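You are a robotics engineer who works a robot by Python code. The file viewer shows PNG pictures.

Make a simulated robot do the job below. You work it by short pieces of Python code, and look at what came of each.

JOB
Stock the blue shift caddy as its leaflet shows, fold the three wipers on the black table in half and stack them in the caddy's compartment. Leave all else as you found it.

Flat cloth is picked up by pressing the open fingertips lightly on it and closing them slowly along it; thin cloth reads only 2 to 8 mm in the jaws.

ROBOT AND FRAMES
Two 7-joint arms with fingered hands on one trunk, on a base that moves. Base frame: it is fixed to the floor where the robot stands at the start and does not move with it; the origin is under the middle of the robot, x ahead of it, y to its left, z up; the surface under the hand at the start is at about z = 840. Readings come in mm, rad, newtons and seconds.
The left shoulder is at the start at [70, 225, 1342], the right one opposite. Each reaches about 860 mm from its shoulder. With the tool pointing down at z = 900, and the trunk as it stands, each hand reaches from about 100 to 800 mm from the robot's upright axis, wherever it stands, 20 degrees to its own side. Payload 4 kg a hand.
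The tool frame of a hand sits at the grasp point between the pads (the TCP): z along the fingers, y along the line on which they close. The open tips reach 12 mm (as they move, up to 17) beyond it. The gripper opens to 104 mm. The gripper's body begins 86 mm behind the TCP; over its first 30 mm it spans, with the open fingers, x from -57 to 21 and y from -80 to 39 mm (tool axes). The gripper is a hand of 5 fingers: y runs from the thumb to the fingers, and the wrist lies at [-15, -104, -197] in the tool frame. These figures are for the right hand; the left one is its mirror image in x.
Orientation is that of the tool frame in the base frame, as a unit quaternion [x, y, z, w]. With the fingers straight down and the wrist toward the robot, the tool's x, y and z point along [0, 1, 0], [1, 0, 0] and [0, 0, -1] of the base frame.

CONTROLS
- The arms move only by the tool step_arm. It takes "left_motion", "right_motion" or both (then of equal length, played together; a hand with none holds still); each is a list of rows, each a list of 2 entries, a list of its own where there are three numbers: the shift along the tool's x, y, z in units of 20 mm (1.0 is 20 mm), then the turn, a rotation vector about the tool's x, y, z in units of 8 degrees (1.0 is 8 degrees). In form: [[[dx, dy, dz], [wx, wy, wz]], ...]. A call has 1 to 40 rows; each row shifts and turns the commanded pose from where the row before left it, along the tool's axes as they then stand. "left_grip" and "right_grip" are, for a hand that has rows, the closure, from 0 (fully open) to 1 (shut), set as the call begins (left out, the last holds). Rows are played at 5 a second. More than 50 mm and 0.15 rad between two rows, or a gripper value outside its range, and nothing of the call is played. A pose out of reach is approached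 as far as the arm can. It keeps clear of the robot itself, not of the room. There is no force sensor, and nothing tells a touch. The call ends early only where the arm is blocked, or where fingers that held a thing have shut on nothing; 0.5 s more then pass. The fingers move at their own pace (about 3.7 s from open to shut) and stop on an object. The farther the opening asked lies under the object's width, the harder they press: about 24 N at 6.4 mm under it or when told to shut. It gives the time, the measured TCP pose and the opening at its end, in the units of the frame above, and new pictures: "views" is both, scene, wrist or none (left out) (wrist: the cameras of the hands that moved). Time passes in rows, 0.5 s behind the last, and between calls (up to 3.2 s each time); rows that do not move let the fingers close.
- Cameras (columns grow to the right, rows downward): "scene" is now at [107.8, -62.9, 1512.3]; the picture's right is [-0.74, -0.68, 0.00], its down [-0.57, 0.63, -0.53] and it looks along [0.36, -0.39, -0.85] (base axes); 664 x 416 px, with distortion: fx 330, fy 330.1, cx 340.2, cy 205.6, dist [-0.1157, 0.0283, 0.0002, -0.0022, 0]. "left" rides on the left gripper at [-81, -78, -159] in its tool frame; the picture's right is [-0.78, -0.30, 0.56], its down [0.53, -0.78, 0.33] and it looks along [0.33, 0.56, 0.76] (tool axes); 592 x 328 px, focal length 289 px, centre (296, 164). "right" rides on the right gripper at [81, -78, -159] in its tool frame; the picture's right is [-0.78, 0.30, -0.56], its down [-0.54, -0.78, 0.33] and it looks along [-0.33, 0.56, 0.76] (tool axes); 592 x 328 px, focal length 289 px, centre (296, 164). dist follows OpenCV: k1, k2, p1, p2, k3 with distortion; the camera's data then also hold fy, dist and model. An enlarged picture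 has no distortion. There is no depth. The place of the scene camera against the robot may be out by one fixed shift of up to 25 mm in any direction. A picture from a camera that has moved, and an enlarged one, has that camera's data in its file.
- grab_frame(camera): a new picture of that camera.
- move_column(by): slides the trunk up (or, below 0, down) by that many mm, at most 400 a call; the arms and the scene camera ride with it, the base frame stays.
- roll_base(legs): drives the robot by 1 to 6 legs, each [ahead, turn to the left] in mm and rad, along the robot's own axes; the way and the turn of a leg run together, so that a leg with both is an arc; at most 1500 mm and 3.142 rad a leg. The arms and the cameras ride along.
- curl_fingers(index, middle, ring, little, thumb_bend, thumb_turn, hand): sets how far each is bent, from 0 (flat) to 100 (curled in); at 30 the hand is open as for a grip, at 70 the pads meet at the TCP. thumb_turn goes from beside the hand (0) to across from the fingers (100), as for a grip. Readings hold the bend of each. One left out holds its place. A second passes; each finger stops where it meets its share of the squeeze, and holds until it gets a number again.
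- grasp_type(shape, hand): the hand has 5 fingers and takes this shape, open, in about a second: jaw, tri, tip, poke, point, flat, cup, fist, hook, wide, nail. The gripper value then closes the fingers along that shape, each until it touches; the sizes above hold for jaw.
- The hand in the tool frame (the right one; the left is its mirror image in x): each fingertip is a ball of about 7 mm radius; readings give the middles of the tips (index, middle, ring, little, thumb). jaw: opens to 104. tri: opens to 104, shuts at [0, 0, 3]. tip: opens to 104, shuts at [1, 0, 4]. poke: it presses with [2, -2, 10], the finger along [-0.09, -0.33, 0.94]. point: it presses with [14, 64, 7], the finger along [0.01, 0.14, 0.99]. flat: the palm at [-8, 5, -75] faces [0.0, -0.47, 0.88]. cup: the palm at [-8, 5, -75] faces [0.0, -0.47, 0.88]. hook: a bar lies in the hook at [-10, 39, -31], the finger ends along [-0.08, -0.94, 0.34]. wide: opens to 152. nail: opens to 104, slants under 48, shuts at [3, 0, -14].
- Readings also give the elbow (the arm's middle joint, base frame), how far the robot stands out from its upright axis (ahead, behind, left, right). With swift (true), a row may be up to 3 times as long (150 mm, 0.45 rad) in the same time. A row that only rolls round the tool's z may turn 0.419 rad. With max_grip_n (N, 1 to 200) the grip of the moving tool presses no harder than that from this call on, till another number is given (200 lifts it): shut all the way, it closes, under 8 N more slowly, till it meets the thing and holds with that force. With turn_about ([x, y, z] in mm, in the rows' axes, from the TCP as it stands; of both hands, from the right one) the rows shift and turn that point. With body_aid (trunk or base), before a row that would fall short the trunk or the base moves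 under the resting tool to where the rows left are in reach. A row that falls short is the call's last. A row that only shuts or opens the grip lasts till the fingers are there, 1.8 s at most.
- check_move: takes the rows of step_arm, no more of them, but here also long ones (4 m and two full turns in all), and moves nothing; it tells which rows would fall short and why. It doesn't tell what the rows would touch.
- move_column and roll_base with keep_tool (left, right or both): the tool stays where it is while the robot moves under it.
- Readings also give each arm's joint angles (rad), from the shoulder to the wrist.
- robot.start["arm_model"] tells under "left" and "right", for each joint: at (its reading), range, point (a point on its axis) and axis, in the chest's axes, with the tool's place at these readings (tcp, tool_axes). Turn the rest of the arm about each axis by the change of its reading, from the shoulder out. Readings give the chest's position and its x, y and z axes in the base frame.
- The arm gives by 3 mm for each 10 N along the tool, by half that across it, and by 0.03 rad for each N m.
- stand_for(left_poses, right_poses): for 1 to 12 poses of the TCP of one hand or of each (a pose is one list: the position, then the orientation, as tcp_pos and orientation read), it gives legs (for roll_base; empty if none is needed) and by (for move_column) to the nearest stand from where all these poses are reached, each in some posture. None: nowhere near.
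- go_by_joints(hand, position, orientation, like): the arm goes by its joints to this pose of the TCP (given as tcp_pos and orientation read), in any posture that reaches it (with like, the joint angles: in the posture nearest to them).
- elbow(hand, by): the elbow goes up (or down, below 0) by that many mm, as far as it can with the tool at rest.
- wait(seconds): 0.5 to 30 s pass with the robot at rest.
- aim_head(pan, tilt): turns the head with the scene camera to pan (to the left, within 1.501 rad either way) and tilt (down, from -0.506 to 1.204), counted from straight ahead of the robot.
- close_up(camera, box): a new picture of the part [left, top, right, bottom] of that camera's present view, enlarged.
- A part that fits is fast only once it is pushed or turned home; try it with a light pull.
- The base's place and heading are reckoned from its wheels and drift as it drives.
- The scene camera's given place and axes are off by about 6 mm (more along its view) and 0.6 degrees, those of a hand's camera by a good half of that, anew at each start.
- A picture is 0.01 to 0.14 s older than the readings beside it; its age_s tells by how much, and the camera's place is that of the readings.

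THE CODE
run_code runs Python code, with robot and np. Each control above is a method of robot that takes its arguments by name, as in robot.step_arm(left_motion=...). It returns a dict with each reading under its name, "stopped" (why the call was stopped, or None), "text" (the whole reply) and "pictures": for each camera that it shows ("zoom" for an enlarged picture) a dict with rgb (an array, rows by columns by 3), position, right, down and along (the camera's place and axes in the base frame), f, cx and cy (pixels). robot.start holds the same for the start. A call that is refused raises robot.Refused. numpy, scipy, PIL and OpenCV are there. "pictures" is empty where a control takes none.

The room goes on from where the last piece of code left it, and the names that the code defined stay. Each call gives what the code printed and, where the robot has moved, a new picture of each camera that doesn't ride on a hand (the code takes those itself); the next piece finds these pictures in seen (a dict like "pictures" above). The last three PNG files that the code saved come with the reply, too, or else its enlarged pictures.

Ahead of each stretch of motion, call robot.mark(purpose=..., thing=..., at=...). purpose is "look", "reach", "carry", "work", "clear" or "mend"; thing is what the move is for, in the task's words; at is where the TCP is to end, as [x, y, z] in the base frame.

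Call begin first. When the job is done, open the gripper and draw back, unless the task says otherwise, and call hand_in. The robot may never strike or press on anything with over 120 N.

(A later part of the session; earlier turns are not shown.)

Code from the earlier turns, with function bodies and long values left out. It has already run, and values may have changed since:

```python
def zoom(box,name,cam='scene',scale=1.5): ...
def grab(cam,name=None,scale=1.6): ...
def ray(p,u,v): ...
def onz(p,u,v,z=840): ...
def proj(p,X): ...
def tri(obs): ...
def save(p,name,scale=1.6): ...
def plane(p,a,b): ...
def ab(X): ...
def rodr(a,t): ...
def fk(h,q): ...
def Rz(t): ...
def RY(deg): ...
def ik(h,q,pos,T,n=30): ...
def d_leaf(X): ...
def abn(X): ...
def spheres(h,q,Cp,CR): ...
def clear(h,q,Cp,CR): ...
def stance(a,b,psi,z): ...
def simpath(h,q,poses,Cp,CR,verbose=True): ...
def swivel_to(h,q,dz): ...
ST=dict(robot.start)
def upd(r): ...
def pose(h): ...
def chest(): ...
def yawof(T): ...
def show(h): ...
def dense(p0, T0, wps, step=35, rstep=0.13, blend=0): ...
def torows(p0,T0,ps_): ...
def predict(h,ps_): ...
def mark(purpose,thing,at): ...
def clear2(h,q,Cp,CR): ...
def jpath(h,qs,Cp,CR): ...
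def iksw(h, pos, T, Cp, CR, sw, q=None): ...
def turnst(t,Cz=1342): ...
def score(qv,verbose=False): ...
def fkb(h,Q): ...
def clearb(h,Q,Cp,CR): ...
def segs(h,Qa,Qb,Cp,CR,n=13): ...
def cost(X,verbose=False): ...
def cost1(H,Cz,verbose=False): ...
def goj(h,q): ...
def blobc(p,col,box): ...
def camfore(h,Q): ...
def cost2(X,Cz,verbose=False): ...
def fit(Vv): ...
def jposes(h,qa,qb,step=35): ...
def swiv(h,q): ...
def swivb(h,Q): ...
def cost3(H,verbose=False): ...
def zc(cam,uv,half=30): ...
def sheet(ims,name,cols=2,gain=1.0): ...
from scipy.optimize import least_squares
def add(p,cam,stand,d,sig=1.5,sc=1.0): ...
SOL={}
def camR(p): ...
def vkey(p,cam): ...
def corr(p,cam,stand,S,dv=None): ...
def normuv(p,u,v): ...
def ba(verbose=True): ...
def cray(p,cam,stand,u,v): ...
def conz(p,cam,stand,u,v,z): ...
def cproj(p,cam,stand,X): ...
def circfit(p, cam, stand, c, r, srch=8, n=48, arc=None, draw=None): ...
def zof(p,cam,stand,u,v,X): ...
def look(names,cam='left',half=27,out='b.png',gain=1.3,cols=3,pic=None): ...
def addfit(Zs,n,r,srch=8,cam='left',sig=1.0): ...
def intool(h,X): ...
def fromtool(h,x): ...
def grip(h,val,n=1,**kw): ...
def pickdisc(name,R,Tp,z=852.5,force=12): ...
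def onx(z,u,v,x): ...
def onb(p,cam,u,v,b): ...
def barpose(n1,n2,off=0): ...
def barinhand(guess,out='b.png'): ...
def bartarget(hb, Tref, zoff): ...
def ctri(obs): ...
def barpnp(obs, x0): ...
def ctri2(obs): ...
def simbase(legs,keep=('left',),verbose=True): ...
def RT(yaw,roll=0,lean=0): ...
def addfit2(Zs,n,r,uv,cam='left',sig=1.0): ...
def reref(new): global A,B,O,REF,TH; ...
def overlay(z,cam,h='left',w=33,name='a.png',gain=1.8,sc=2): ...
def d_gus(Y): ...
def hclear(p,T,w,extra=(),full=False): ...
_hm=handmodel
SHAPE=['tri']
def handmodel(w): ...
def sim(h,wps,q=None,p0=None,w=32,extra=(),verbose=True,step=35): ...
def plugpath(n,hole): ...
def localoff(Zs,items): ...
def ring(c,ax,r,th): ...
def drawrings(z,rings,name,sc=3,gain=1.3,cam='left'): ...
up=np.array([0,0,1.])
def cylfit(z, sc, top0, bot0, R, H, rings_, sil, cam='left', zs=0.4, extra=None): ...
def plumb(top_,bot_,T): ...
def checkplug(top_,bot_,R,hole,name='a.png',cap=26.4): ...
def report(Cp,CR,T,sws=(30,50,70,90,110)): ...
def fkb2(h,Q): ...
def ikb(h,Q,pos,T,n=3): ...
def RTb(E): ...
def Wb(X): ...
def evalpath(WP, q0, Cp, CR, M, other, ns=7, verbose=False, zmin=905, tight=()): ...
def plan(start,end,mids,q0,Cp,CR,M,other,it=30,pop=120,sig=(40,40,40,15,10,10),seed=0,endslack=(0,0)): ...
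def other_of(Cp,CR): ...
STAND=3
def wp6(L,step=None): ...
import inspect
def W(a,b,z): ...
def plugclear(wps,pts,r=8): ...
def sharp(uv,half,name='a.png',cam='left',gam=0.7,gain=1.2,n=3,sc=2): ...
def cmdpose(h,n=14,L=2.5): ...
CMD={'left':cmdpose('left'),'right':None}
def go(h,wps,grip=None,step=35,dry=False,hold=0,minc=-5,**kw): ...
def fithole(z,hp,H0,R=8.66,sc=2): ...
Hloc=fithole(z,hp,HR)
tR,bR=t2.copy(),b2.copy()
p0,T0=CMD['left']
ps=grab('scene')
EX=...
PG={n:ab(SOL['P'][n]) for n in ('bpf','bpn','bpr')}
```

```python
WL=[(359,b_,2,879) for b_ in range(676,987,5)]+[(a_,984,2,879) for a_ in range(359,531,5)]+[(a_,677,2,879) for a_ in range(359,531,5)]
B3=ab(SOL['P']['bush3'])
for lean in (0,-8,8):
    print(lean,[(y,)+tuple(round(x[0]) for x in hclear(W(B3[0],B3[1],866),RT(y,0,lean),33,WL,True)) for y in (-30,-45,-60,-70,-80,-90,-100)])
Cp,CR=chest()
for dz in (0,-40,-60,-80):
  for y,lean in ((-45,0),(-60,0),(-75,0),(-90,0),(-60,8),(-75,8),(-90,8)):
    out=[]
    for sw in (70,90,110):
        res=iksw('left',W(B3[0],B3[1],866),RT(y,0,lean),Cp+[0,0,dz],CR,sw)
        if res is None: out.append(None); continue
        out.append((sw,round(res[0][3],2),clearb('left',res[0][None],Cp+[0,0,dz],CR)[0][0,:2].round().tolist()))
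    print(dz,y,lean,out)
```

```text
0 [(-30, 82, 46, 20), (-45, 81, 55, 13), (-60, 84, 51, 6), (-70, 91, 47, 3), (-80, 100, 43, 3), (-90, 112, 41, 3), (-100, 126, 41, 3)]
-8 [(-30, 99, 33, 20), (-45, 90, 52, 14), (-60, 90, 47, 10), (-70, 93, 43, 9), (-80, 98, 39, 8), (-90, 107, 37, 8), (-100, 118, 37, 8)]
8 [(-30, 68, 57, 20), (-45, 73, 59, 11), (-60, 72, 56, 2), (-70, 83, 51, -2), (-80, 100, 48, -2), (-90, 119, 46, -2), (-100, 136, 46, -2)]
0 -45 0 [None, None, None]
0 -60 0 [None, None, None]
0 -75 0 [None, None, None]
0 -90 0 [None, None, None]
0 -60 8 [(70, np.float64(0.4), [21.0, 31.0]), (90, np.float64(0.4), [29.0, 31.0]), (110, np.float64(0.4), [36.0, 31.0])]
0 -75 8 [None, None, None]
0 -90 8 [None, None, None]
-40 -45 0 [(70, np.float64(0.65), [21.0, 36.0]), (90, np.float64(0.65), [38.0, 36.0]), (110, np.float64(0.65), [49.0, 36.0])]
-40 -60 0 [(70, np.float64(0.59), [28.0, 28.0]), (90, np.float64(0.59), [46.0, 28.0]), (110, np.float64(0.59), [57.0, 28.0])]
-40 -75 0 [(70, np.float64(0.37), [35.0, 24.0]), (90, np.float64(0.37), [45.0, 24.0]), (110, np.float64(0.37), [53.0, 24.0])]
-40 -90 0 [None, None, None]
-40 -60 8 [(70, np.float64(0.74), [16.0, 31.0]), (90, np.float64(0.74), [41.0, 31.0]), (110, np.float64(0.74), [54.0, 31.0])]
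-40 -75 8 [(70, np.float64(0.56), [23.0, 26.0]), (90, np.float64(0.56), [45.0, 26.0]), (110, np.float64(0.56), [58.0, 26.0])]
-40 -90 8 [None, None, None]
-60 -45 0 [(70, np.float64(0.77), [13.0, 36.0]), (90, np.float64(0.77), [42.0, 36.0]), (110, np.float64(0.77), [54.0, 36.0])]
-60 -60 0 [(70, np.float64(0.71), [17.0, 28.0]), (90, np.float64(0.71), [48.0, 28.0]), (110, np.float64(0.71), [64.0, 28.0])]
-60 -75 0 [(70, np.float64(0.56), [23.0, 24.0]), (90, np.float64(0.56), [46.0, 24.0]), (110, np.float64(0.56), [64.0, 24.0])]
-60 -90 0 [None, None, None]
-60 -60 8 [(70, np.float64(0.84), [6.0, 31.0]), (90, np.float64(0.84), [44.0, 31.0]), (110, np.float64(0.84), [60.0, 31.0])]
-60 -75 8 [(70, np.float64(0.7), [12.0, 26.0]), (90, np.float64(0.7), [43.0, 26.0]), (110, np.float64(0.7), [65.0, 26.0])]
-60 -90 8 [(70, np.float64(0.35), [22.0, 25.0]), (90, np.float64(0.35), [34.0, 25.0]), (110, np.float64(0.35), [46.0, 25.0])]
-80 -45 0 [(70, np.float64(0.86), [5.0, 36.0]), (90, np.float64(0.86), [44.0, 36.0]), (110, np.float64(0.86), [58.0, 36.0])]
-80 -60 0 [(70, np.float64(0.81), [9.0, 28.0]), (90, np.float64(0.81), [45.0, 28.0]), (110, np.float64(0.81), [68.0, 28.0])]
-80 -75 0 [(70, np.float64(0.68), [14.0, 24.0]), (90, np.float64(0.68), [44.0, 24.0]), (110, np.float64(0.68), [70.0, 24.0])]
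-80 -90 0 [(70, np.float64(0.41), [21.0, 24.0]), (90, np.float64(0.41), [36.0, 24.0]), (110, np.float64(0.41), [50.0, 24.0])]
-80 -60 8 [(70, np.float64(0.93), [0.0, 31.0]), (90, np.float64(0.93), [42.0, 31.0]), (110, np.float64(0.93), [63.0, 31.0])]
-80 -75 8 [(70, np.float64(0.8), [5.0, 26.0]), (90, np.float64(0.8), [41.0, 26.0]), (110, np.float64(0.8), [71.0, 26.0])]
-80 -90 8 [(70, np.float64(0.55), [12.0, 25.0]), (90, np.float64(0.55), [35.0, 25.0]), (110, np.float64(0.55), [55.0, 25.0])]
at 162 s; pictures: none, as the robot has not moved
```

```python
def simz(h,wps,q,dz,**kw):
    old=list(ST['chest position']); ST['chest position']=(np.array(old)+[0,0,dz]).tolist()
    try: return sim(h,wps,q=q,**kw)
    finally: ST['chest position']=old
B1=ab(SOL['P']['bush1']);B2=ab(SOL['P']['bush2'])
ex=EX+WL
SHAPE[0]='jaw'
q=sim('left',wp6([[251,844,935,-126,-7,9],[290,890,985,-100,-3,4]]),w=26,extra=ex)
SHAPE[0]='tri'
q=sim('left',wp6([[B3[0],B3[1],985,-50,0,0]]),q=q,w=34,extra=ex)
seq=[[*B3[:2],866,-50,0,0],[*B3[:2],915,-50,0,0],[*PG['bpr'][:2],915,-92,0,0],[*PG['bpr'][:2],874,-92,0,0],[*PG['bpr'][:2],935,-92,0,0],
 [370,760,960,-75,0,0],[*B1[:2],920,-50,0,0],[*B1[:2],866,-50,0,0],[*B1[:2],930,-50,0,0],[400,800,950,-70,0,0],[*PG['bpf'][:2],935,-80,0,0],[*PG['bpf'][:2],874,-80,0,0],[*PG['bpf'][:2],935,-80,0,0],
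 [370,760,960,-80,0,0],[*B2[:2],920,-70,0,0],[*B2[:2],866,-70,0,0],[*B2[:2],930,-70,0,0],[340,760,960,-95,0,0],[*PG['bpn'][:2],940,-115,0,0],[*PG['bpn'][:2],874,-115,0,0]]
q2=simz('left',wp6(seq),q,-75,w=34,extra=ex)
```

```text
[251. 844. 935.] err 0 hand 5 arm leaf/wall/other/body [ 84. 222. 306. 288.] sw 102 [0.67, 1.06, -1.33, 1.42, 2.27, -0.53, -1.66]
[290. 890. 985.] err 0 hand 27 arm leaf/wall/other/body [ 99. 226. 306. 287.] sw 109 [1.15, 1.07, -1.81, 1.53, 1.72, -0.27, -0.53]
[ 372. 1027.  985.] err 0 hand 37 arm leaf/wall/other/body [112. 139. 306. 279.] sw 96 [1.15, 0.61, -1.62, 0.99, 0.88, -0.64, 0.9]
[ 372. 1027.  866.] err 0 hand 11 arm leaf/wall/other/body [ 53. 139. 306. 266.] sw 97 [1.08, 0.52, -1.62, 0.83, 0.9, -0.54, 0.86]
[ 372. 1027.  915.] err 0 hand 12 arm leaf/wall/other/body [ 60. 139. 306. 270.] sw 96 [1.15, 0.62, -1.62, 1.01, 0.88, -0.65, 0.9]
[292. 958. 915.] err 0 hand 21 arm leaf/wall/other/body [ 83. 154. 306. 285.] sw 103 [1.18, 0.87, -1.74, 1.36, 1.51, -0.42, -0.15]
[292. 958. 874.] err 0 hand 28 arm leaf/wall/other/body [ 77. 221. 306. 292.] sw 104 [1.1, 0.81, -1.73, 1.24, 1.58, -0.36, -0.26]
[292. 958. 935.] err 0 hand 17 arm leaf/wall/other/body [ 81. 221. 306. 295.] sw 103 [1.22, 0.9, -1.75, 1.4, 1.49, -0.45, -0.11]
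[370. 760. 960.] err 0 hand 20 arm leaf/wall/other/body [ 98. 190. 306. 296.] sw 113 [1.19, 1.44, -1.79, 1.7, 1.45, -0.35, -0.03]
[464. 564. 920.] err 0 hand 46 arm leaf/wall/other/body [143. 139. 306. 297.] sw 132 [1.29, 1.64, -2.15, 1.45, 2.59, -0.13, -0.98]
[464. 564. 866.] err 126 hand 69 arm leaf/wall/other/body [211. 134. 306. 358.] sw 131 [-0.26, 1.45, -0.62, 1.3, 2.86, -0.13, -1.31]
[464. 564. 930.] err 0 hand 73 arm leaf/wall/other/body [214. 139. 306. 346.] sw 117 [-1.15, 1.36, 0.51, 1.47, 1.84, -0.29, -0.4]
[400. 800. 950.] err 56 hand 47 arm leaf/wall/other/body [166. 141. 306. 330.] sw 137 [-1.15, 2.08, 0.33, 1.55, 1.24, -0.0, 0.62]
[324. 914. 935.] err 141 hand 28 arm leaf/wall/other/body [154. 164. 306. 302.] sw 138 [-1.15, 2.37, 0.43, 1.56, -0.17, -0.08, 2.14]
[324. 914. 874.] err 217 hand 12 arm leaf/wall/other/body [151. 207. 306. 291.] sw 150 [-1.15, 2.52, 0.27, 1.49, -0.94, -0.26, 3.0]
[324. 914. 935.] err 198 hand 13 arm leaf/wall/other/body [144. 208. 306. 291.] sw 148 [-1.15, 2.47, 0.29, 1.54, -0.94, -0.14, 3.0]
[370. 760. 960.] err 106 hand 29 arm leaf/wall/other/body [144. 180. 306. 297.] sw 130 [-1.15, 1.87, 0.36, 1.67, -0.94, 0.14, 2.48]
[379. 544. 920.] err 0 hand 49 arm leaf/wall/other/body [150. 181. 306. 284.] sw 144 [0.66, 1.74, -1.71, 1.63, 0.37, 0.27, 0.98]
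[379. 544. 866.] err 0 hand 81 arm leaf/wall/other/body [208. 190. 306. 306.] sw 149 [0.76, 1.59, -1.91, 1.48, 0.7, 0.32, 0.67]
[379. 544. 930.] err 0 hand 84 arm leaf/wall/other/body [210. 190. 306. 290.] sw 143 [0.67, 1.76, -1.69, 1.65, 0.3, 0.27, 1.06]
[340. 760. 960.] err 0 hand 54 arm leaf/wall/other/body [137. 183. 306. 274.] sw 98 [0.2, 1.35, -0.63, 1.67, -1.41, 0.63, 2.44]
[260. 914. 940.] err 0 hand 26 arm leaf/wall/other/body [ 57. 187. 306. 276.] sw 69 [0.6, 0.86, -0.78, 1.48, -1.7, 0.97, 2.36]
[260. 914. 874.] err 0 hand 17 arm leaf/wall/other/body [ 28. 229. 306. 259.] sw 69 [0.55, 0.77, -0.8, 1.31, -1.68, 0.89, 2.21]
at 162 s; pictures: none, as the robot has not moved
```

```python
def trial(q,dz,seq,w=34):
    Cp,CR=chest(); Cp=Cp+[0,0,dz]; t,T,_,_=fk('left',q); p0,T0=Cp+CR@t,CR@T; em=0; sv=9; trav=0; sws=[]
    for wp in wp6(seq):
        for p,T in dense(p0,T0,[wp],25):
            qn,e=ik('left',q,CR.T@(p-Cp),CR.T@T); em=max(em,e); trav+=np.abs(qn-q).max(); q=qn
            tcp,Tc,P_,Ax=fk('left',q); J=np.vstack([np.cross(Ax,tcp-P_).T/300,Ax.T]); sv=min(sv,np.linalg.svd(J)[1][-1])
        p0,T0=wp; sws.append(swiv('left',q))
    return q,round(em),round(sv,2),round(trav,1),sws
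q_bpr=simz('left',wp6(seq[:5]),q,-75,verbose=False)
qnow=sim('left',wp6([[251,844,935,-126,-7,9]]),verbose=False)
for name,q0,dz in (('after bpr low',q_bpr,-75),('after bpr high',q_bpr,0),('now',qnow,0)):
    for Bn,Pn,yp in ((B1,'bpf',-80),(B2,'bpn',-115)):
        for y in (-130,-110,-90,-70,-50,-20,10):
            s_=[[350,740,950,(y-100)/2,0,0],[*Bn[:2],915,y,0,0],[*Bn[:2],866,y,0,0],[*Bn[:2],930,y,0,0],[350,740,950,(y+yp)/2,0,0],[*PG[Pn][:2],935,yp,0,0],[*PG[Pn][:2],874,yp,0,0]]
            qq,em,sv,tr,sws=trial(q0,dz,s_); print(name,Pn,y,em,sv,tr,sws,np.round(qq,1).tolist())
```

```text
after bpr low bpf -130 1479 0.02 20.0 [110, 122, -57, 157, -30, -44, -41] [3.0, -0.4, -1.3, 0.0, 1.4, -1.8, -3.0]
after bpr low bpf -110 0 0.12 5.1 [112, 129, 133, 128, 113, 102, 106] [1.1, 0.9, -1.7, 1.3, 1.2, -0.3, 0.2]
after bpr low bpf -90 13 0.14 4.6 [114, 132, 129, 130, 111, 86, 87] [0.7, 0.9, -1.2, 1.3, 1.1, -0.5, 0.0]
after bpr low bpf -70 65 0.07 6.7 [115, 136, 128, 136, 110, 80, 81] [0.6, 0.9, -1.0, 1.3, 1.1, -0.6, -0.0]
after bpr low bpf -50 217 0.04 8.7 [115, 133, 131, 117, 126, 143, 150] [-1.2, 2.5, 0.3, 1.5, -0.9, -0.3, 3.0]
after bpr low bpf -20 0 0.1 4.0 [114, 132, 138, 129, 113, 108, 112] [1.2, 0.9, -1.9, 1.3, 1.2, -0.3, 0.3]
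after bpr low bpf 10 0 0.11 4.2 [112, 125, 130, 124, 110, 107, 110] [1.1, 0.9, -1.8, 1.3, 1.2, -0.3, 0.3]
after bpr low bpn -130 0 0.16 4.0 [110, 133, 138, 131, 109, 100, 101] [1.0, 0.9, -1.6, 1.3, 2.0, -0.5, -1.0]
after bpr low bpn -110 29 0.16 4.2 [112, 138, 140, 139, 105, 87, 88] [0.8, 0.9, -1.2, 1.3, 1.7, -0.7, -0.9]
after bpr low bpn -90 149 0.13 5.2 [114, 134, 148, 126, 120, 121, 119] [1.3, 0.8, -2.1, 1.3, 2.4, -0.4, -1.3]
after bpr low bpn -70 133 0.08 4.1 [115, 133, 122, 130, 115, 105, 105] [1.1, 0.9, -1.7, 1.3, 2.0, -0.5, -1.0]
after bpr low bpn -50 208 0.04 5.9 [115, 131, 119, 133, 143, 156, 156] [-1.2, 2.6, 0.2, 1.4, 1.1, 0.5, 0.6]
after bpr low bpn -20 0 0.13 5.7 [114, 138, 145, 136, 114, 97, 98] [1.0, 0.9, -1.5, 1.3, 1.9, -0.6, -1.0]
after bpr low bpn 10 0 0.14 5.9 [112, 132, 136, 130, 113, 101, 102] [1.0, 0.9, -1.6, 1.3, 2.0, -0.5, -1.0]
after bpr high bpf -130 41 0.0 6.0 [112, 117, 113, 99, 105, 90, 91] [0.7, 0.8, -1.3, 1.1, 1.3, -0.4, -0.2]
after bpr high bpf -110 1402 0.02 14.3 [114, 122, -65, -101, 100, 76, 75] [0.5, 0.7, -0.9, 1.1, 1.2, -0.5, -0.3]
after bpr high bpf -90 0 0.04 5.5 [117, 128, 125, 129, 119, 111, 117] [1.0, 0.8, -1.9, 1.1, 1.6, -0.1, -0.0]
after bpr high bpf -70 0 0.04 5.0 [120, 127, 121, 128, 119, 100, 103] [0.9, 0.8, -1.6, 1.1, 1.4, -0.2, -0.1]
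after bpr high bpf -50 0 0.02 4.2 [122, 152, 163, 149, 138, 137, 129] [1.2, 0.7, -2.2, 1.1, 2.7, -0.0, -1.0]
after bpr high bpf -20 0 0.04 4.5 [117, 135, 134, 135, 114, 112, 118] [1.0, 0.8, -1.9, 1.1, 1.6, -0.1, -0.0]
after bpr high bpf 10 0 0.04 4.8 [115, 128, 129, 127, 112, 118, 135] [1.2, 0.7, -2.3, 1.1, 1.4, 0.0, 0.4]
after bpr high bpn -130 0 0.16 4.3 [112, 134, 134, 134, 110, 101, 98] [0.8, 0.7, -1.5, 1.0, 2.1, -0.5, -1.3]
after bpr high bpn -110 1 0.15 4.1 [114, 137, 134, 137, 107, 91, 89] [0.7, 0.7, -1.3, 1.0, 1.9, -0.6, -1.2]
after bpr high bpn -90 2 0.13 4.9 [117, 132, 123, 133, 99, 75, 73] [0.6, 0.7, -0.9, 1.0, 1.6, -0.8, -1.2]
after bpr high bpn -70 0 0.08 5.6 [120, 129, 124, 130, 105, 79, 77] [0.6, 0.7, -1.0, 1.0, 1.7, -0.7, -1.2]
after bpr high bpn -50 0 0.04 6.6 [122, 129, 125, 130, 134, 138, 137] [1.2, 0.6, -2.3, 1.0, 0.2, 0.4, 1.2]
after bpr high bpn -20 8 0.05 6.6 [117, 146, 146, 146, 119, 143, 143] [1.3, 0.6, -2.5, 1.0, 0.4, 0.4, 1.0]
after bpr high bpn 10 9 0.08 6.4 [115, 136, 137, 135, 116, 143, 143] [1.3, 0.6, -2.5, 1.0, 0.4, 0.4, 1.0]
now bpf -130 41 0.0 4.7 [111, 113, 108, 94, 101, 83, 84] [0.6, 0.7, -1.1, 1.1, 1.2, -0.4, -0.2]
now bpf -110 1490 0.01 14.4 [113, 120, -68, -100, 109, 79, 78] [0.6, 0.7, -1.0, 1.1, 1.2, -0.5, -0.3]
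now bpf -90 0 0.04 4.9 [116, 128, 124, 129, 119, 111, 116] [1.0, 0.8, -1.9, 1.1, 1.5, -0.1, -0.0]
now bpf -70 0 0.04 5.0 [120, 127, 121, 128, 119, 100, 103] [0.9, 0.8, -1.6, 1.1, 1.4, -0.2, -0.1]
now bpf -50 1 0.01 6.1 [139, 154, 165, 150, 138, 137, 129] [1.2, 0.7, -2.2, 1.1, 2.7, -0.0, -1.0]
now bpf -20 82 0.05 4.4 [137, 152, 160, 146, 134, 137, 129] [1.2, 0.7, -2.2, 1.1, 2.7, -0.0, -1.0]
now bpf 10 227 0.07 4.0 [134, 146, 158, 142, 134, 137, 129] [1.2, 0.7, -2.2, 1.1, 2.7, -0.0, -1.0]
now bpn -130 0 0.18 3.1 [111, 132, 131, 132, 109, 98, 95] [0.8, 0.7, -1.4, 1.0, 2.0, -0.6, -1.2]
now bpn -110 1 0.22 3.1 [113, 137, 134, 137, 107, 91, 89] [0.7, 0.7, -1.3, 1.0, 1.9, -0.6, -1.2]
now bpn -90 2 0.13 4.2 [116, 132, 123, 133, 99, 75, 73] [0.6, 0.7, -0.9, 1.0, 1.6, -0.8, -1.2]
now bpn -70 0 0.08 5.6 [120, 129, 124, 130, 105, 79, 77] [0.6, 0.7, -1.0, 1.0, 1.7, -0.7, -1.2]
now bpn -50 4 0.03 4.6 [139, 156, 171, 150, 140, 143, 143] [1.3, 0.6, -2.5, 1.0, 0.4, 0.4, 1.0]
now bpn -20 16 0.05 4.4 [137, 153, 166, 147, 137, 121, 117] [1.0, 0.7, -1.9, 1.0, 2.6, -0.4, -1.5]
now bpn 10 169 0.07 4.6 [134, 148, 156, 141, 135, 121, 118] [1.1, 0.7, -1.9, 1.0, 2.6, -0.4, -1.5]
at 162 s; pictures: none, as the robot has not moved
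```

```python
SHAPE[0]='jaw'
mark('clear','red plug',W(251,844,935))
grip('left',0.75)
p0,T0=CMD['left']
r=go('left',[(p0+[0,0,40],T0,20)]+wp6([[305,915,960,-92,-2,3]]),minc=-10)
mark('reach','brass nozzle',SOL['P']['bush3']-[0,0,12])
upd(robot.grasp_type(shape='tri',hand='left')); SHAPE[0]='tri'
ph=grab('left','a.png',2.0)
Zs=look(['bpn','bpf','bpr','bush3','cMR'],pic=ph,out='b.png')
pr=grab('right','c.png',2.0)
q=simz('left',wp6([[305,915,960,-92,-2,3],[B3[0],B3[1],912,-50,0,0]]+seq[:5]),np.array(ST['left_joint angles']),-75,w=34,extra=ex)
```

```text
grip 26.6 [[-5.2, 19.5, 4.1], [11.6, 20.3, 4.1], [28.0, 20.9, 0.0], [43.0, 21.5, -11.9], [0.8, -21.2, 2.7]]
predict left 7 rows; leaflet (23, 'cam') wall (159, 'fing') err 0 elbow [ 289.  574. 1363.] [1.29, 0.92, -2.08, 1.39, 1.65, -0.13, -0.22]
left abz [304.3 916.2 959.1] yaw -92.3 tilt 3.6 w 26.8 q [1.34, 0.9, -2.16, 1.4, 1.75, -0.09, -0.29] ((24, 'cam'), (158, 'fing'), array([ 289.,  582., 1369.])) chest z 1430.0
meas-cmd [-1.1, -0.9, -0.9]
[305. 915. 960.] err 0 hand 20 arm leaf/wall/other/body [ 93. 228. 306. 311.] sw 124 [1.64, 0.96, -2.34, 1.58, 1.59, -0.16, -0.02]
[ 372. 1027.  912.] err 0 hand 27 arm leaf/wall/other/body [ 87. 139. 306. 286.] sw 112 [1.31, 0.58, -1.96, 1.0, 1.01, -0.53, 1.05]
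[ 372. 1027.  866.] err 0 hand 11 arm leaf/wall/other/body [ 63. 139. 305. 273.] sw 114 [1.21, 0.5, -1.96, 0.83, 1.04, -0.44, 1.01]
[ 372. 1027.  915.] err 0 hand 12 arm leaf/wall/other/body [ 70. 139. 306. 277.] sw 112 [1.32, 0.59, -1.96, 1.01, 1.01, -0.54, 1.05]
[292. 958. 915.] err 0 hand 21 arm leaf/wall/other/body [ 90. 154. 306. 291.] sw 118 [1.4, 0.82, -2.1, 1.36, 1.71, -0.26, -0.16]
[292. 958. 874.] err 0 hand 28 arm leaf/wall/other/body [ 81. 221. 306. 297.] sw 116 [1.26, 0.77, -2.03, 1.24, 1.8, -0.23, -0.31]
[292. 958. 935.] err 0 hand 17 arm leaf/wall/other/body [ 85. 221. 306. 300.] sw 117 [1.46, 0.84, -2.13, 1.4, 1.69, -0.28, -0.12]
at 166 s; pictures: scene, a.png, b.png, c.png
```

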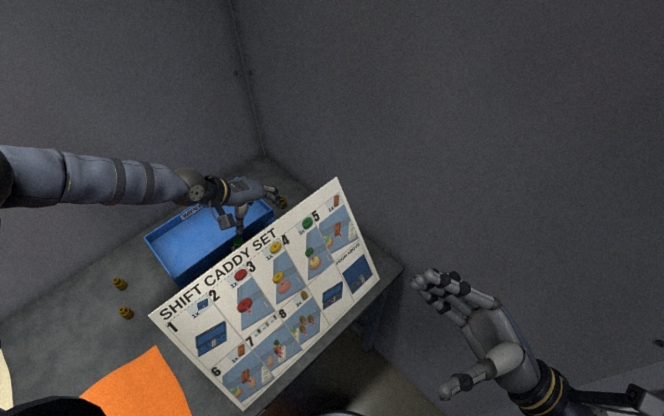

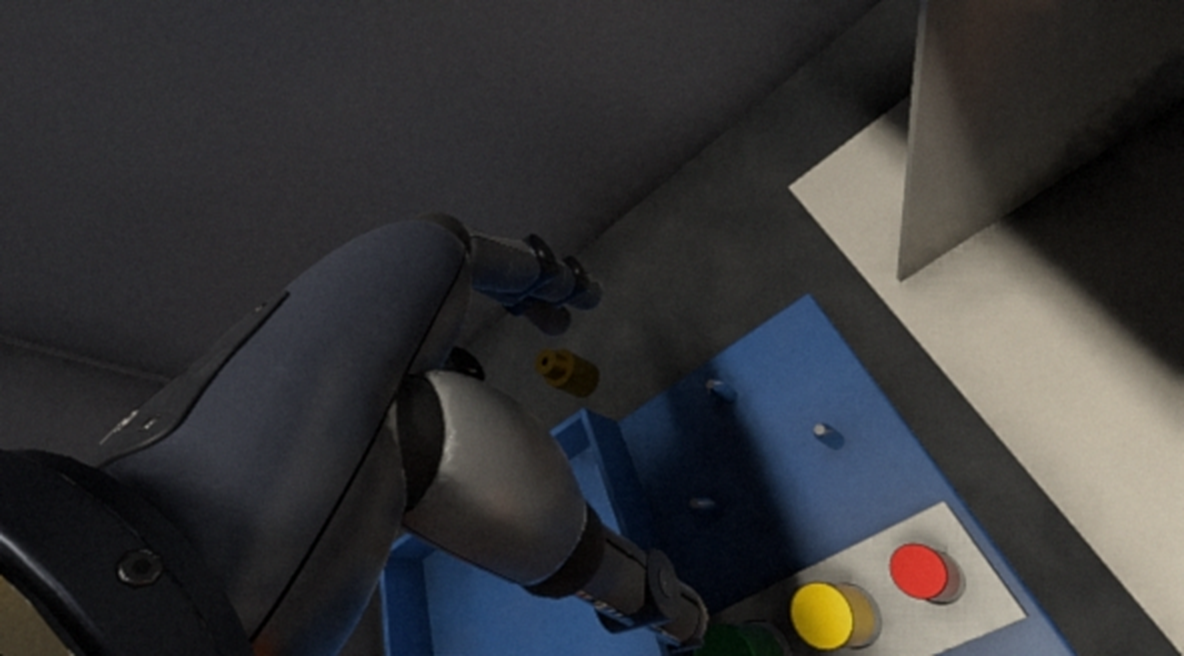

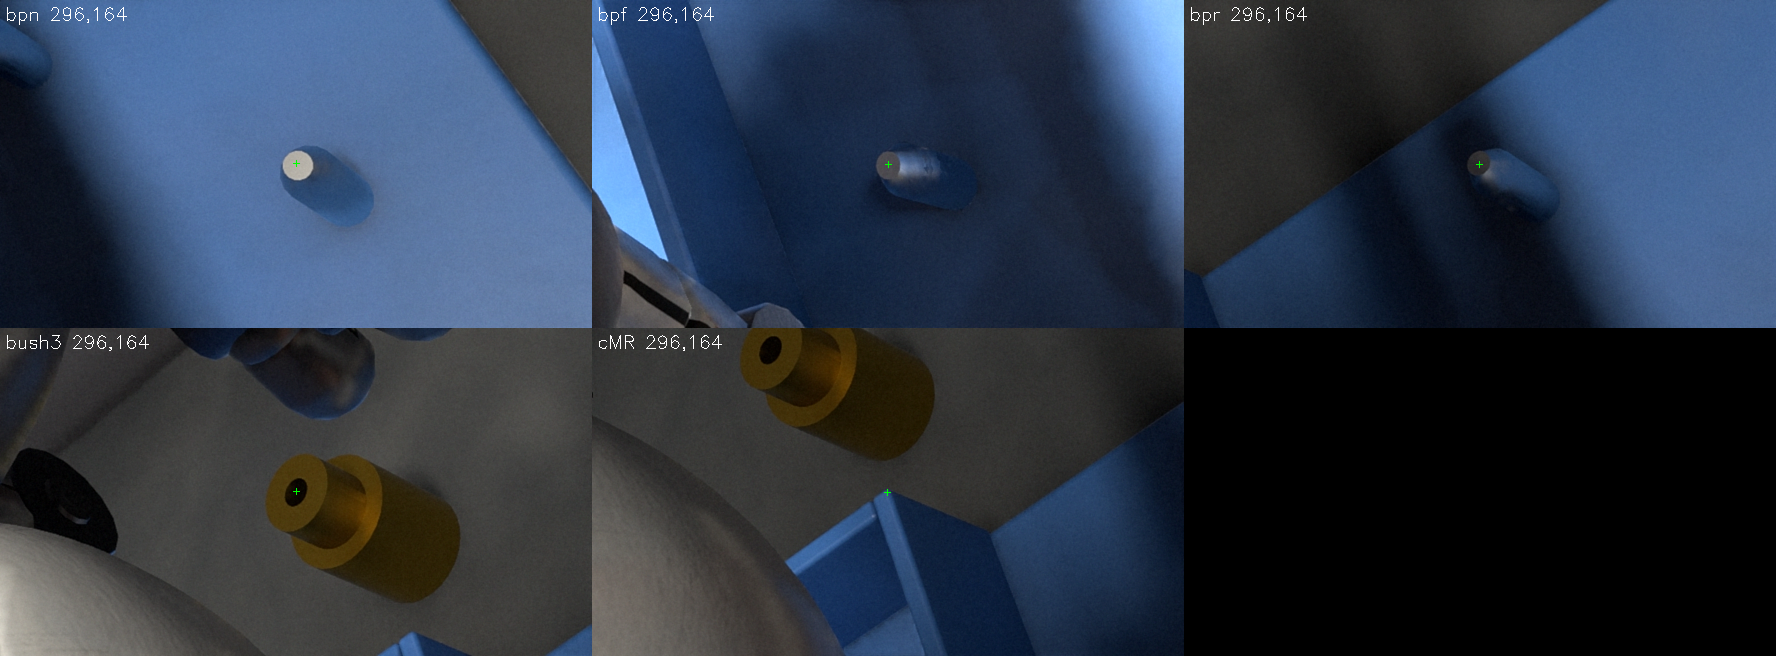

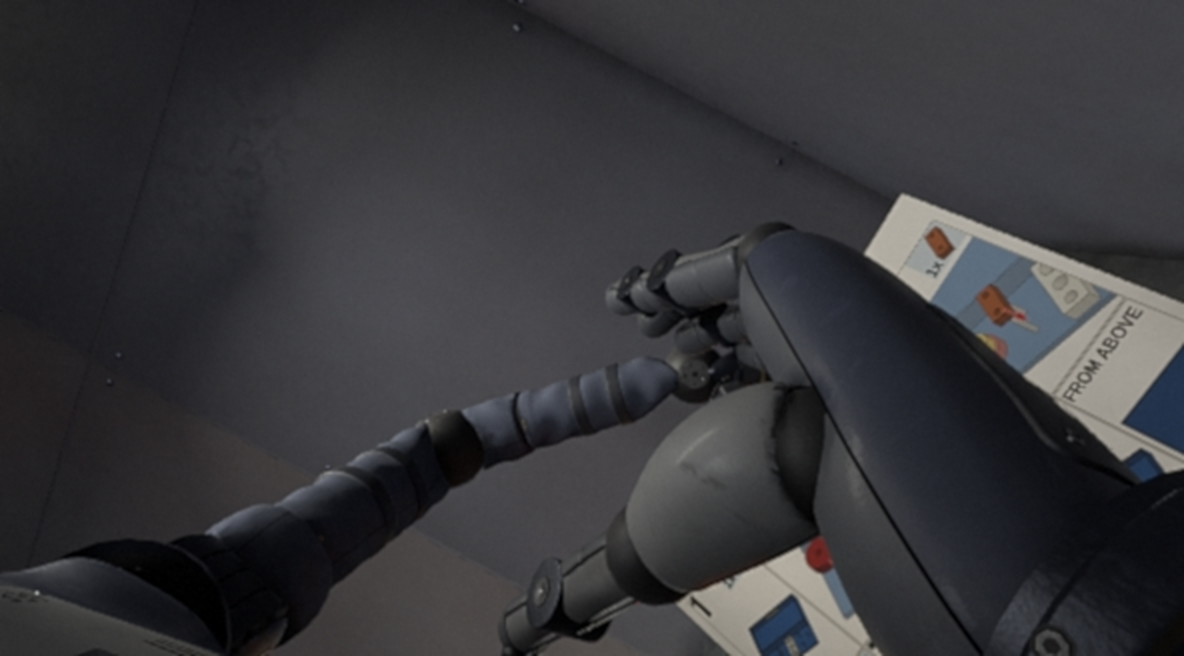

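```python
o=localoff(Zs,[('bpn',2.0,None),('bpf',2.0,None),('bpr',2.0,None),('bush3',8,None)])
zb=Zs['bush3']; c3=SOL['P']['bush3']+o[3]
def ringfit(z,pts,c,sc=1):
    R_=[cray(z,'left',STAND,u/sc,v/sc) for u,v in pts]
    rr=least_squares(lambda x:[np.linalg.norm((o_+d*(x[0]-o_[2])/d[2]-c)[:2])-x[1] for o_,d in R_],[c[2]-10,11]); return rr.x,rr.fun.std()
print(ringfit(zb,[(350,127),(372,138),(382,168),(374,205),(352,232),(325,241),(300,228),(293,207)],c3))
print(ringfit(zb,[(445,172),(458,197),(458,228),(443,258),(420,272),(400,274)],c3))
upd(robot.move_column(by=-75,keep_tool='left')); show('left'); show('right')
CMD['left']=cmdpose('left',L=1.5)
T3=RT(-50,0,0); VC=np.array([1.5,0,0])
p3=np.r_[c3[:2],866]-T3@VC
sim('left',[(p3+[0,0,38],T3),(p3,T3)],w=34,extra=ex)
```

```text
bpn d 4.1 e 0.03 [0.01, 0.34, 0.0]
bpf d 4.0 e 0.03 [0.15, 0.12, 0.0]
bpr d 4.0 e 0.03 [0.06, -0.3, 0.0]
bush3 d 15.8 e 0.05 [0.03, 0.22, 0.0]
(array([866.4,  11.9]), np.float64(0.14746612643225815))
(array([840.4,  11.8]), np.float64(0.2416181395566753))
left abz [305.5 915.  960.4] yaw -92.2 tilt 3.6 w 101.5 q [1.6, 0.98, -2.29, 1.57, 1.59, -0.18, -0.05] ((27, 'cam'), (159, 'fing'), array([ 297.,  561., 1349.])) chest z 1355.9
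right abz [-167.2  869.1 1181.7] yaw -43.5 tilt 110.7 w 103.7 q [-0.59, 0.22, 0.02, 2.27, 2.12, -1.02, 0.03] ((270, 'fing'), (143, 'fore'), array([-558.,  695., 1078.])) chest z 1355.9
cmd-meas [-0.99, -0.31, -1.12] [0.04, 0.01, -0.01] res 0.39 14
[ 371. 1028.  904.] err 0 hand 22 arm leaf/wall/other/body [ 82. 138. 306. 284.] sw 111 [1.28, 0.57, -1.94, 0.97, 1.0, -0.52, 1.04]
[ 371. 1028.  866.] err 0 hand 12 arm leaf/wall/other/body [ 62. 138. 305. 273.] sw 112 [1.2, 0.5, -1.94, 0.83, 1.02, -0.45, 1.01]
at 168 s; pictures: scene
```

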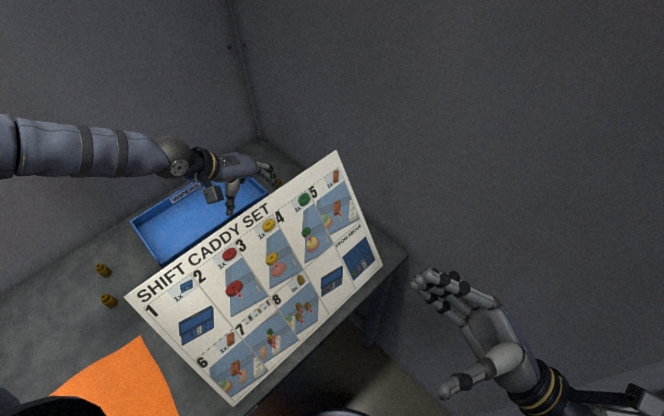

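```python
p3=np.r_[c3[:2],863.5]-T3@VC
r=go('left',[(p3+[0,0,60],T3,18),(p3+[0,0,34],T3,10)],grip=1-34/104,minc=-10)
print(ST['left_fingertips'])
ph=grab('left','a.png',2.0)
Zs=look(['bush3'],pic=ph,half=36,gain=1.6)
o=localoff(Zs,[('bush3',7.9,None)])
```

```text
predict left 11 rows; leaflet (23, 'cam') wall (51, 'fing') err 0 elbow [ 251.  685. 1264.] [1.28, 0.56, -1.96, 0.95, 1.0, -0.51, 1.04]
left abz [ 370.6 1026.6  896.7] yaw -49.8 tilt 0.1 w 34.6 q [1.25, 0.57, -1.91, 0.96, 0.98, -0.52, 1.03] ((54, 'cam'), (51, 'fing'), array([ 251.,  682., 1260.])) chest z 1356.2
meas-cmd [0.1, 0.9, -0.8]
[[-9.1, 23.4, 4.6], [9.0, 23.6, 4.0], [24.9, -7.1, -55.3], [36.7, -7.8, -61.9], [0.7, -24.7, 2.5]]
bush3 d 15.9 e 0.05 [-1.01, 0.33, 0.0]
at 170 s; pictures: scene, a.png, b.png
```

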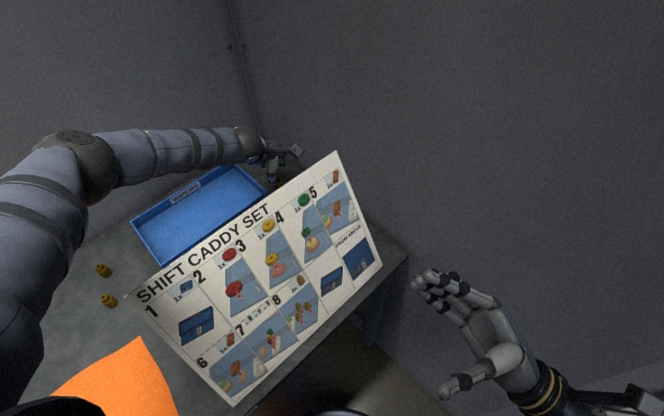

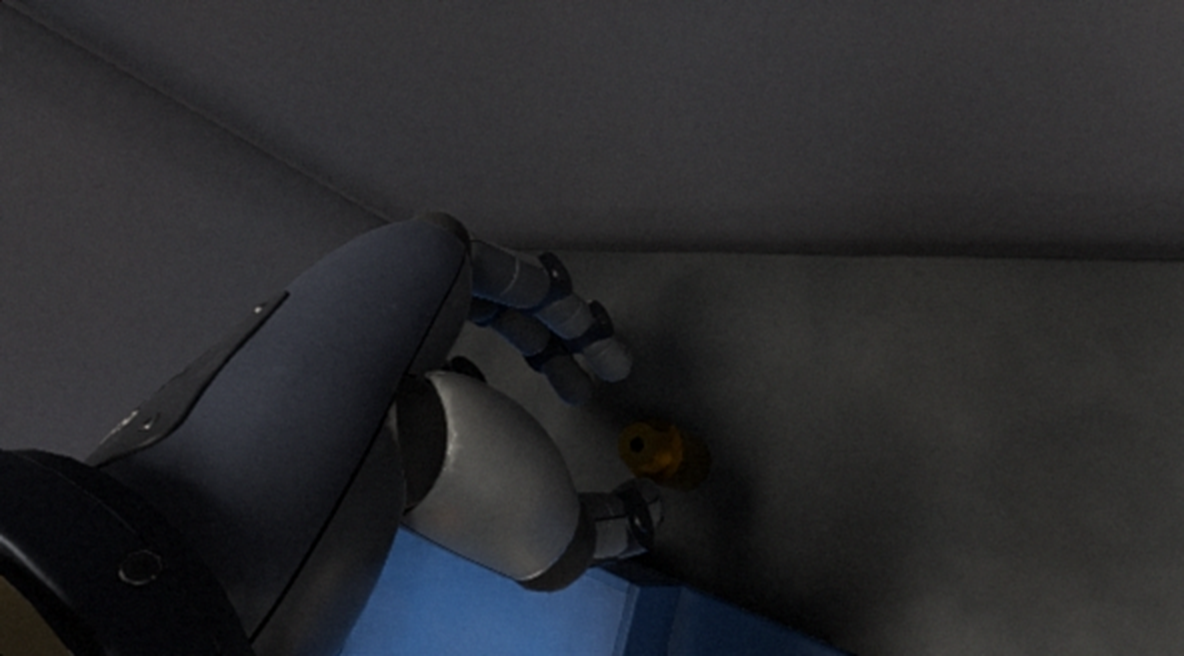

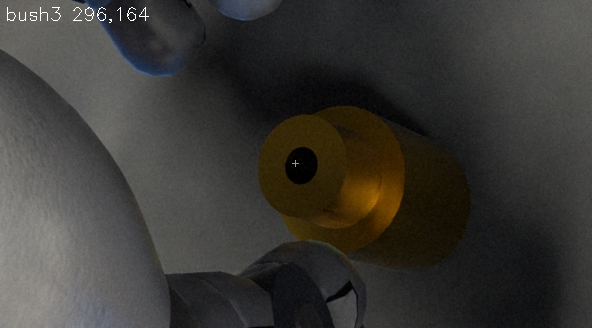

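```python
VC=np.array([0.2,0.5,0]); c3=SOL['P']['bush3']+o[0]
p3=np.r_[c3[:2],864]-T3@VC-[0,0.6,0]
r=go('left',[(p3,T3,12)],minc=-10)
r=grip('left',1.0,max_grip_n=10)
show('left')
tN,bN=intool('left',c3),intool('left',np.r_[c3[:2],841.2]); HN=np.linalg.norm(tN-bN); print(tN,bN,HN)
def checknoz(tN,bN,peg=None,name='b.png',raw='a.png',half=28,gain=1.3):
    ph=grab('left'); tw,bw=fromtool('left',tN),fromtool('left',bN); ax=(tw-bw)/np.linalg.norm(tw-bw)
    z=sharp(cproj(ph,'left',STAND,0.3*tw+0.7*bw if peg is not None else 0.5*(tw+bw))[0],half,gam=0.6,gain=gain,name=raw)
    rg_=[(tw,ax,7.9,(255,0,0)),(tw,ax,2.75,(255,0,0)),(tw-12.2*ax,ax,11.8,(255,0,255)),(bw,ax,11.8,(0,255,0))]
    if peg is not None: rg_+=[(peg,up,2,(0,255,255)),(np.r_[peg[:2],849],up,4,(0,255,255))]; print('bottom-peg',np.round(bw-peg,2).tolist(),'tilt',np.degrees(ax[:2]))
    drawrings(z,rg_,name,gain=1.6*gain,sc=2); return z
z=checknoz(tN,bN,raw=None)
```

```text
predict left 3 rows; leaflet (59, 'cam') wall (51, 'fing') err 0 elbow [ 237.  694. 1238.] [1.19, 0.5, -1.91, 0.83, 1.01, -0.45, 1.0]
left abz [ 370.7 1026.6  863.9] yaw -49.8 tilt 0.1 w 34.6 q [1.18, 0.51, -1.89, 0.83, 0.99, -0.46, 1.0] ((60, 'fore'), (51, 'fing'), array([ 237.,  693., 1237.])) chest z 1356.2
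meas-cmd [0.2, 0.4, -0.1]
grip 15.8 [[-7.6, 12.5, 4.1], [9.3, 13.9, 4.3], [25.1, -6.7, -60.3], [36.6, -7.0, -65.9], [0.1, -17.6, 2.8]]
left abz [ 370.6 1026.3  864.1] yaw -49.8 tilt 0.2 w 15.8 q [1.18, 0.51, -1.9, 0.83, 0.99, -0.46, 1.0] ((59, 'fore'), (52, 'fing'), array([ 237.,  692., 1237.])) chest z 1356.2
[ -0.    0.6 -14.6] [-0.1  0.5 22.9] 37.45161921095589
at 173 s; pictures: scene, b.png
```

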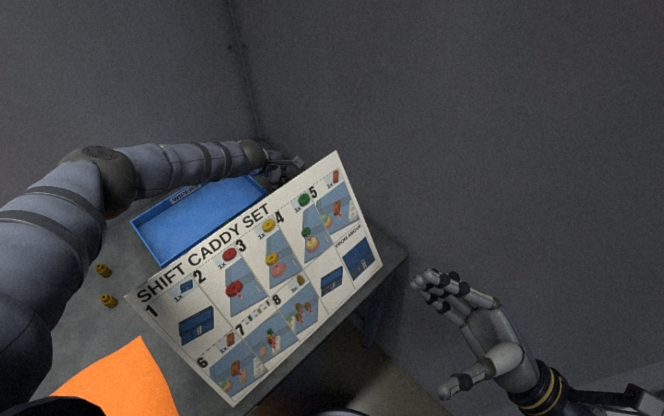

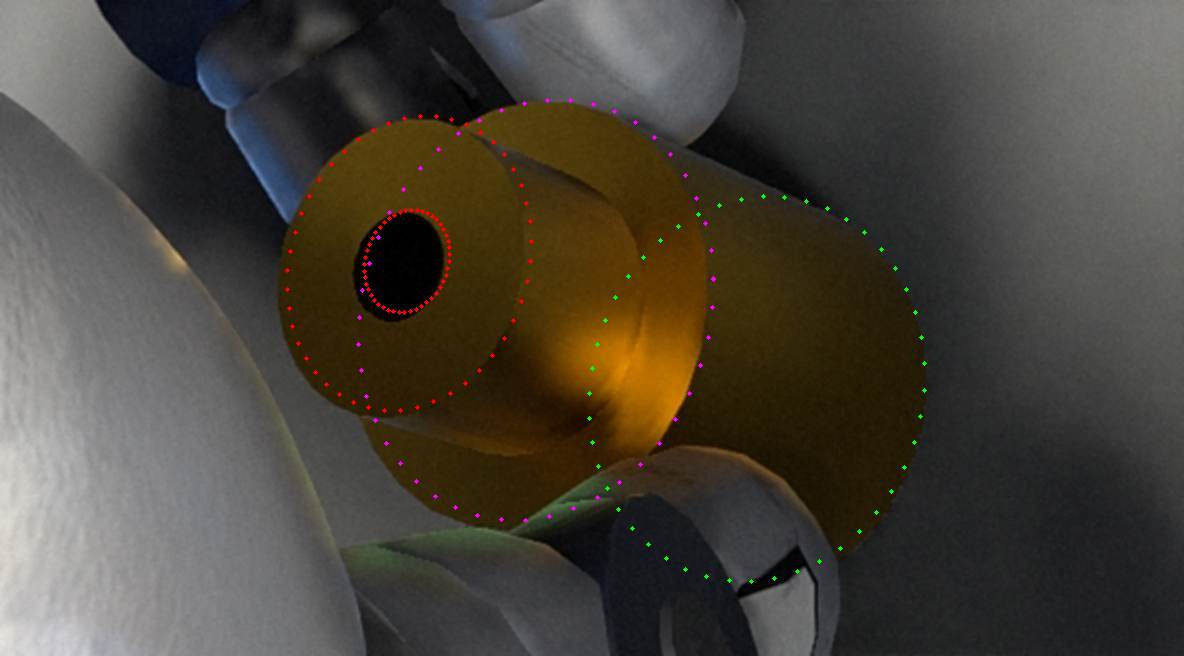

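```python
peg=SOL['P']['bpr'].copy()
mark('carry','brass nozzle',np.r_[peg[:2],872])
Tq=RT(-92,0,0); pa=peg+[0,0,7]-Tq@bN
p0,T0=CMD['left']
wps=[(p0+[0,0,48],T0,20),((p0+pa)/2*[1,1,0]+[0,0,920],RT(-71),25),(pa+[0,0,12],Tq,25),(pa,Tq,12)]
sim('left',wps,w=24,extra=ex)
r=go('left',wps,minc=-10)
print(ST['left_fingertips'])
z=checknoz(tN,bN,peg,half=32)
ph=grab('left'); Zs=look(['bpn','bpf'],pic=ph,out='c.png')
```

```text
[ 371. 1027.  912.] err 0 hand 16 arm leaf/wall/other/body [ 66. 139. 306. 275.] sw 109 [1.28, 0.59, -1.89, 1.0, 0.98, -0.55, 1.02]
[331. 993. 920.] err 0 hand 28 arm leaf/wall/other/body [ 87. 152. 306. 289.] sw 112 [1.34, 0.75, -1.98, 1.25, 1.13, -0.39, 0.65]
[292. 958. 912.] err 0 hand 22 arm leaf/wall/other/body [ 90. 197. 306. 300.] sw 115 [1.35, 0.83, -2.03, 1.35, 1.67, -0.29, -0.16]
[292. 958. 900.] err 0 hand 28 arm leaf/wall/other/body [ 87. 222. 306. 302.] sw 115 [1.31, 0.81, -2.02, 1.32, 1.69, -0.27, -0.2]
predict left 10 rows; leaflet (14, 'cam') wall (51, 'fing') err 0 elbow [ 283.  610. 1287.] [1.31, 0.81, -2.02, 1.32, 1.69, -0.27, -0.2]
left abz [292.6 958.1 899.5] yaw -91.9 tilt 0.1 w 16.7 q [1.33, 0.81, -2.04, 1.32, 1.7, -0.26, -0.19] ((20, 'cam'), (115, 'fing'), array([ 284.,  611., 1289.])) chest z 1354.8
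meas-cmd [0.2, -0.2, -0.6]
[[-7.6, 12.5, 4.1], [9.3, 13.9, 4.3], [24.7, -4.2, -66.0], [37.2, -5.1, -70.4], [-0.3, -17.5, 2.6]]
bottom-peg [0.21, -0.16, 6.44] tilt [ 0.  -0.3]
at 175 s; pictures: scene, a.png, b.png, c.png
```

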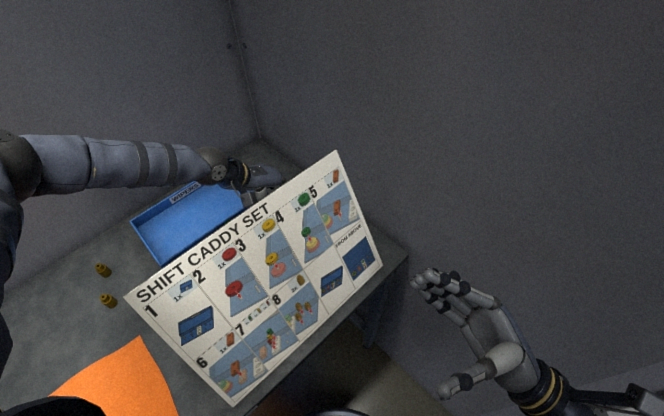

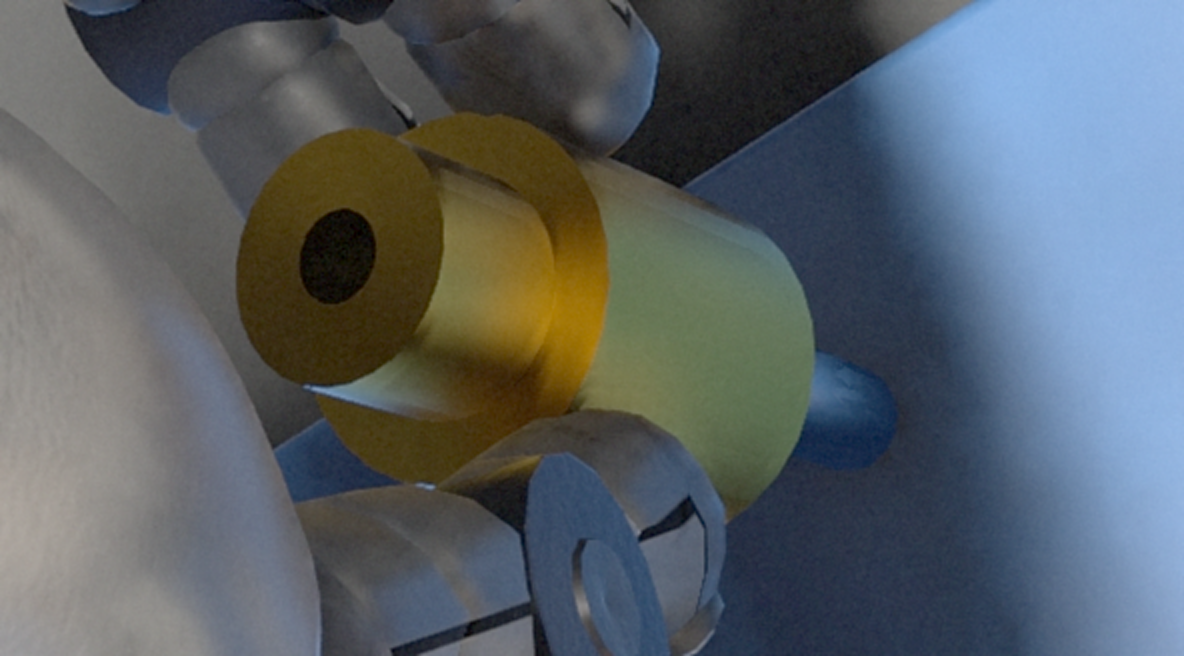

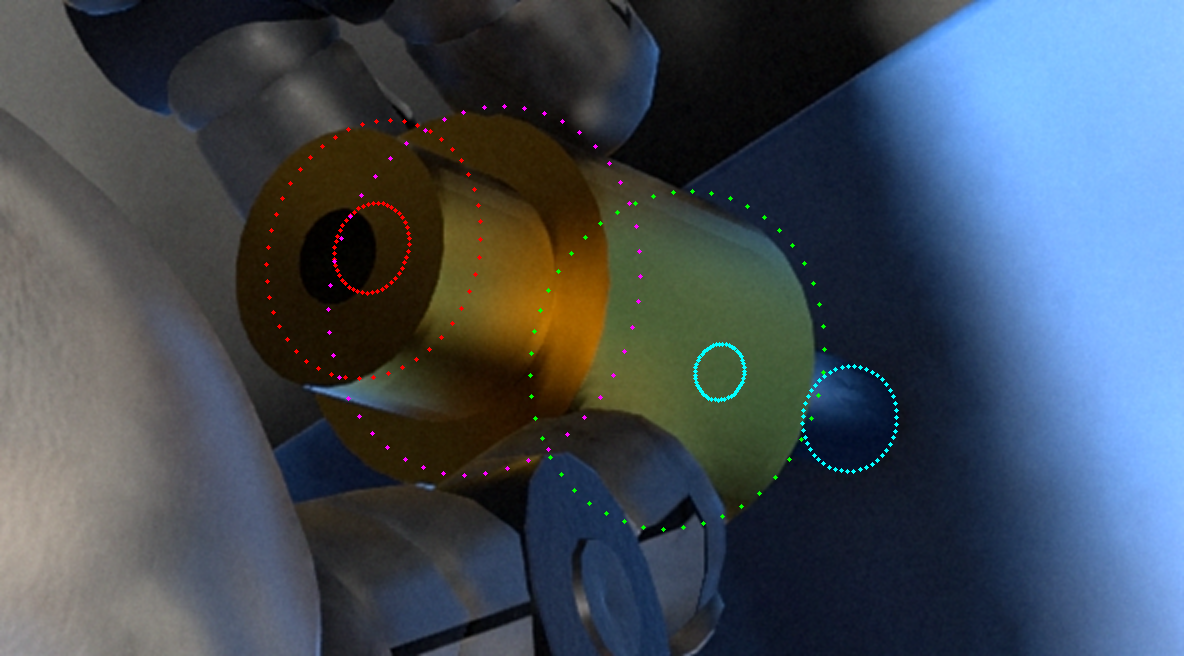

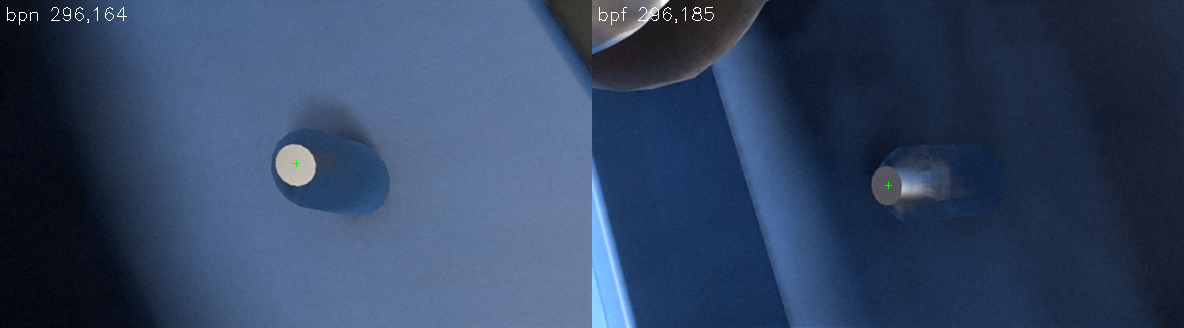

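```python
r1=[(365,128),(405,142),(432,175),(444,230),(433,295),(403,350),(360,380),(320,385),(275,368),(245,325),(236,270),(250,205),(290,152),(330,132)]
r0=[(345,209),(369,220),(376,250),(365,287),(335,304),(308,292),(300,262),(314,222)]
r2=[(410,131),(470,113),(525,121),(575,160),(602,220),(608,280),(598,345),(575,400),(325,415),(355,457),(400,481)]
r3=[(765,235),(798,280),(813,335),(810,400),(790,460),(755,503)]
sil=[(620,163),(680,189),(730,214)]
for zs in (0.3,3):
    t2,b2=cylfit(z,2,tN,bN,11.8,HN,[(r1,0,0.02,7.95,0.05),(r0,0,0.02,2.85,0.1),(r2,12.2,0.15,11.8,0.05),(r3,37.45,0.15,11.8,0.05)],sil,zs=zs)
    print(t2,b2,np.round(fromtool('left',b2)-peg,2).tolist())
o=localoff(Zs,[('bpn',2.0,None),('bpf',2.0,None)])
```

```text
rms 1.18 tilt deg [ 1.2 -2.6] sd [0.18, 0.28] rings [-0.0, 7.95, 0.0, 2.94, 11.87, 11.88, 37.53, 11.82] top moved [ 1.4 -0.5  1.6] bottom moved [0.7 1.  1.6]
[  1.5   0.5 -16.1] [ 0.2 -0.7 21.3] [0.86, 0.86, 8.05]
rms 0.86 tilt deg [ 1.  -2.3] sd [0.17, 0.26] rings [-0.0, 7.9, 0.0, 2.92, 11.87, 11.81, 37.48, 11.81] top moved [1.1 0.2 2.6] bottom moved [0.5 1.5 2.6]
[  1.    0.  -17.1] [-0.2 -1.1 20.3] [0.66, 1.37, 9.03]
bpn d 4.1 e 0.00 [0.11, 0.04, 0.0]
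bpf d 4.1 e 0.03 [0.19, -0.11, 0.0]
at 175 s; pictures: none, as the robot has not moved
```

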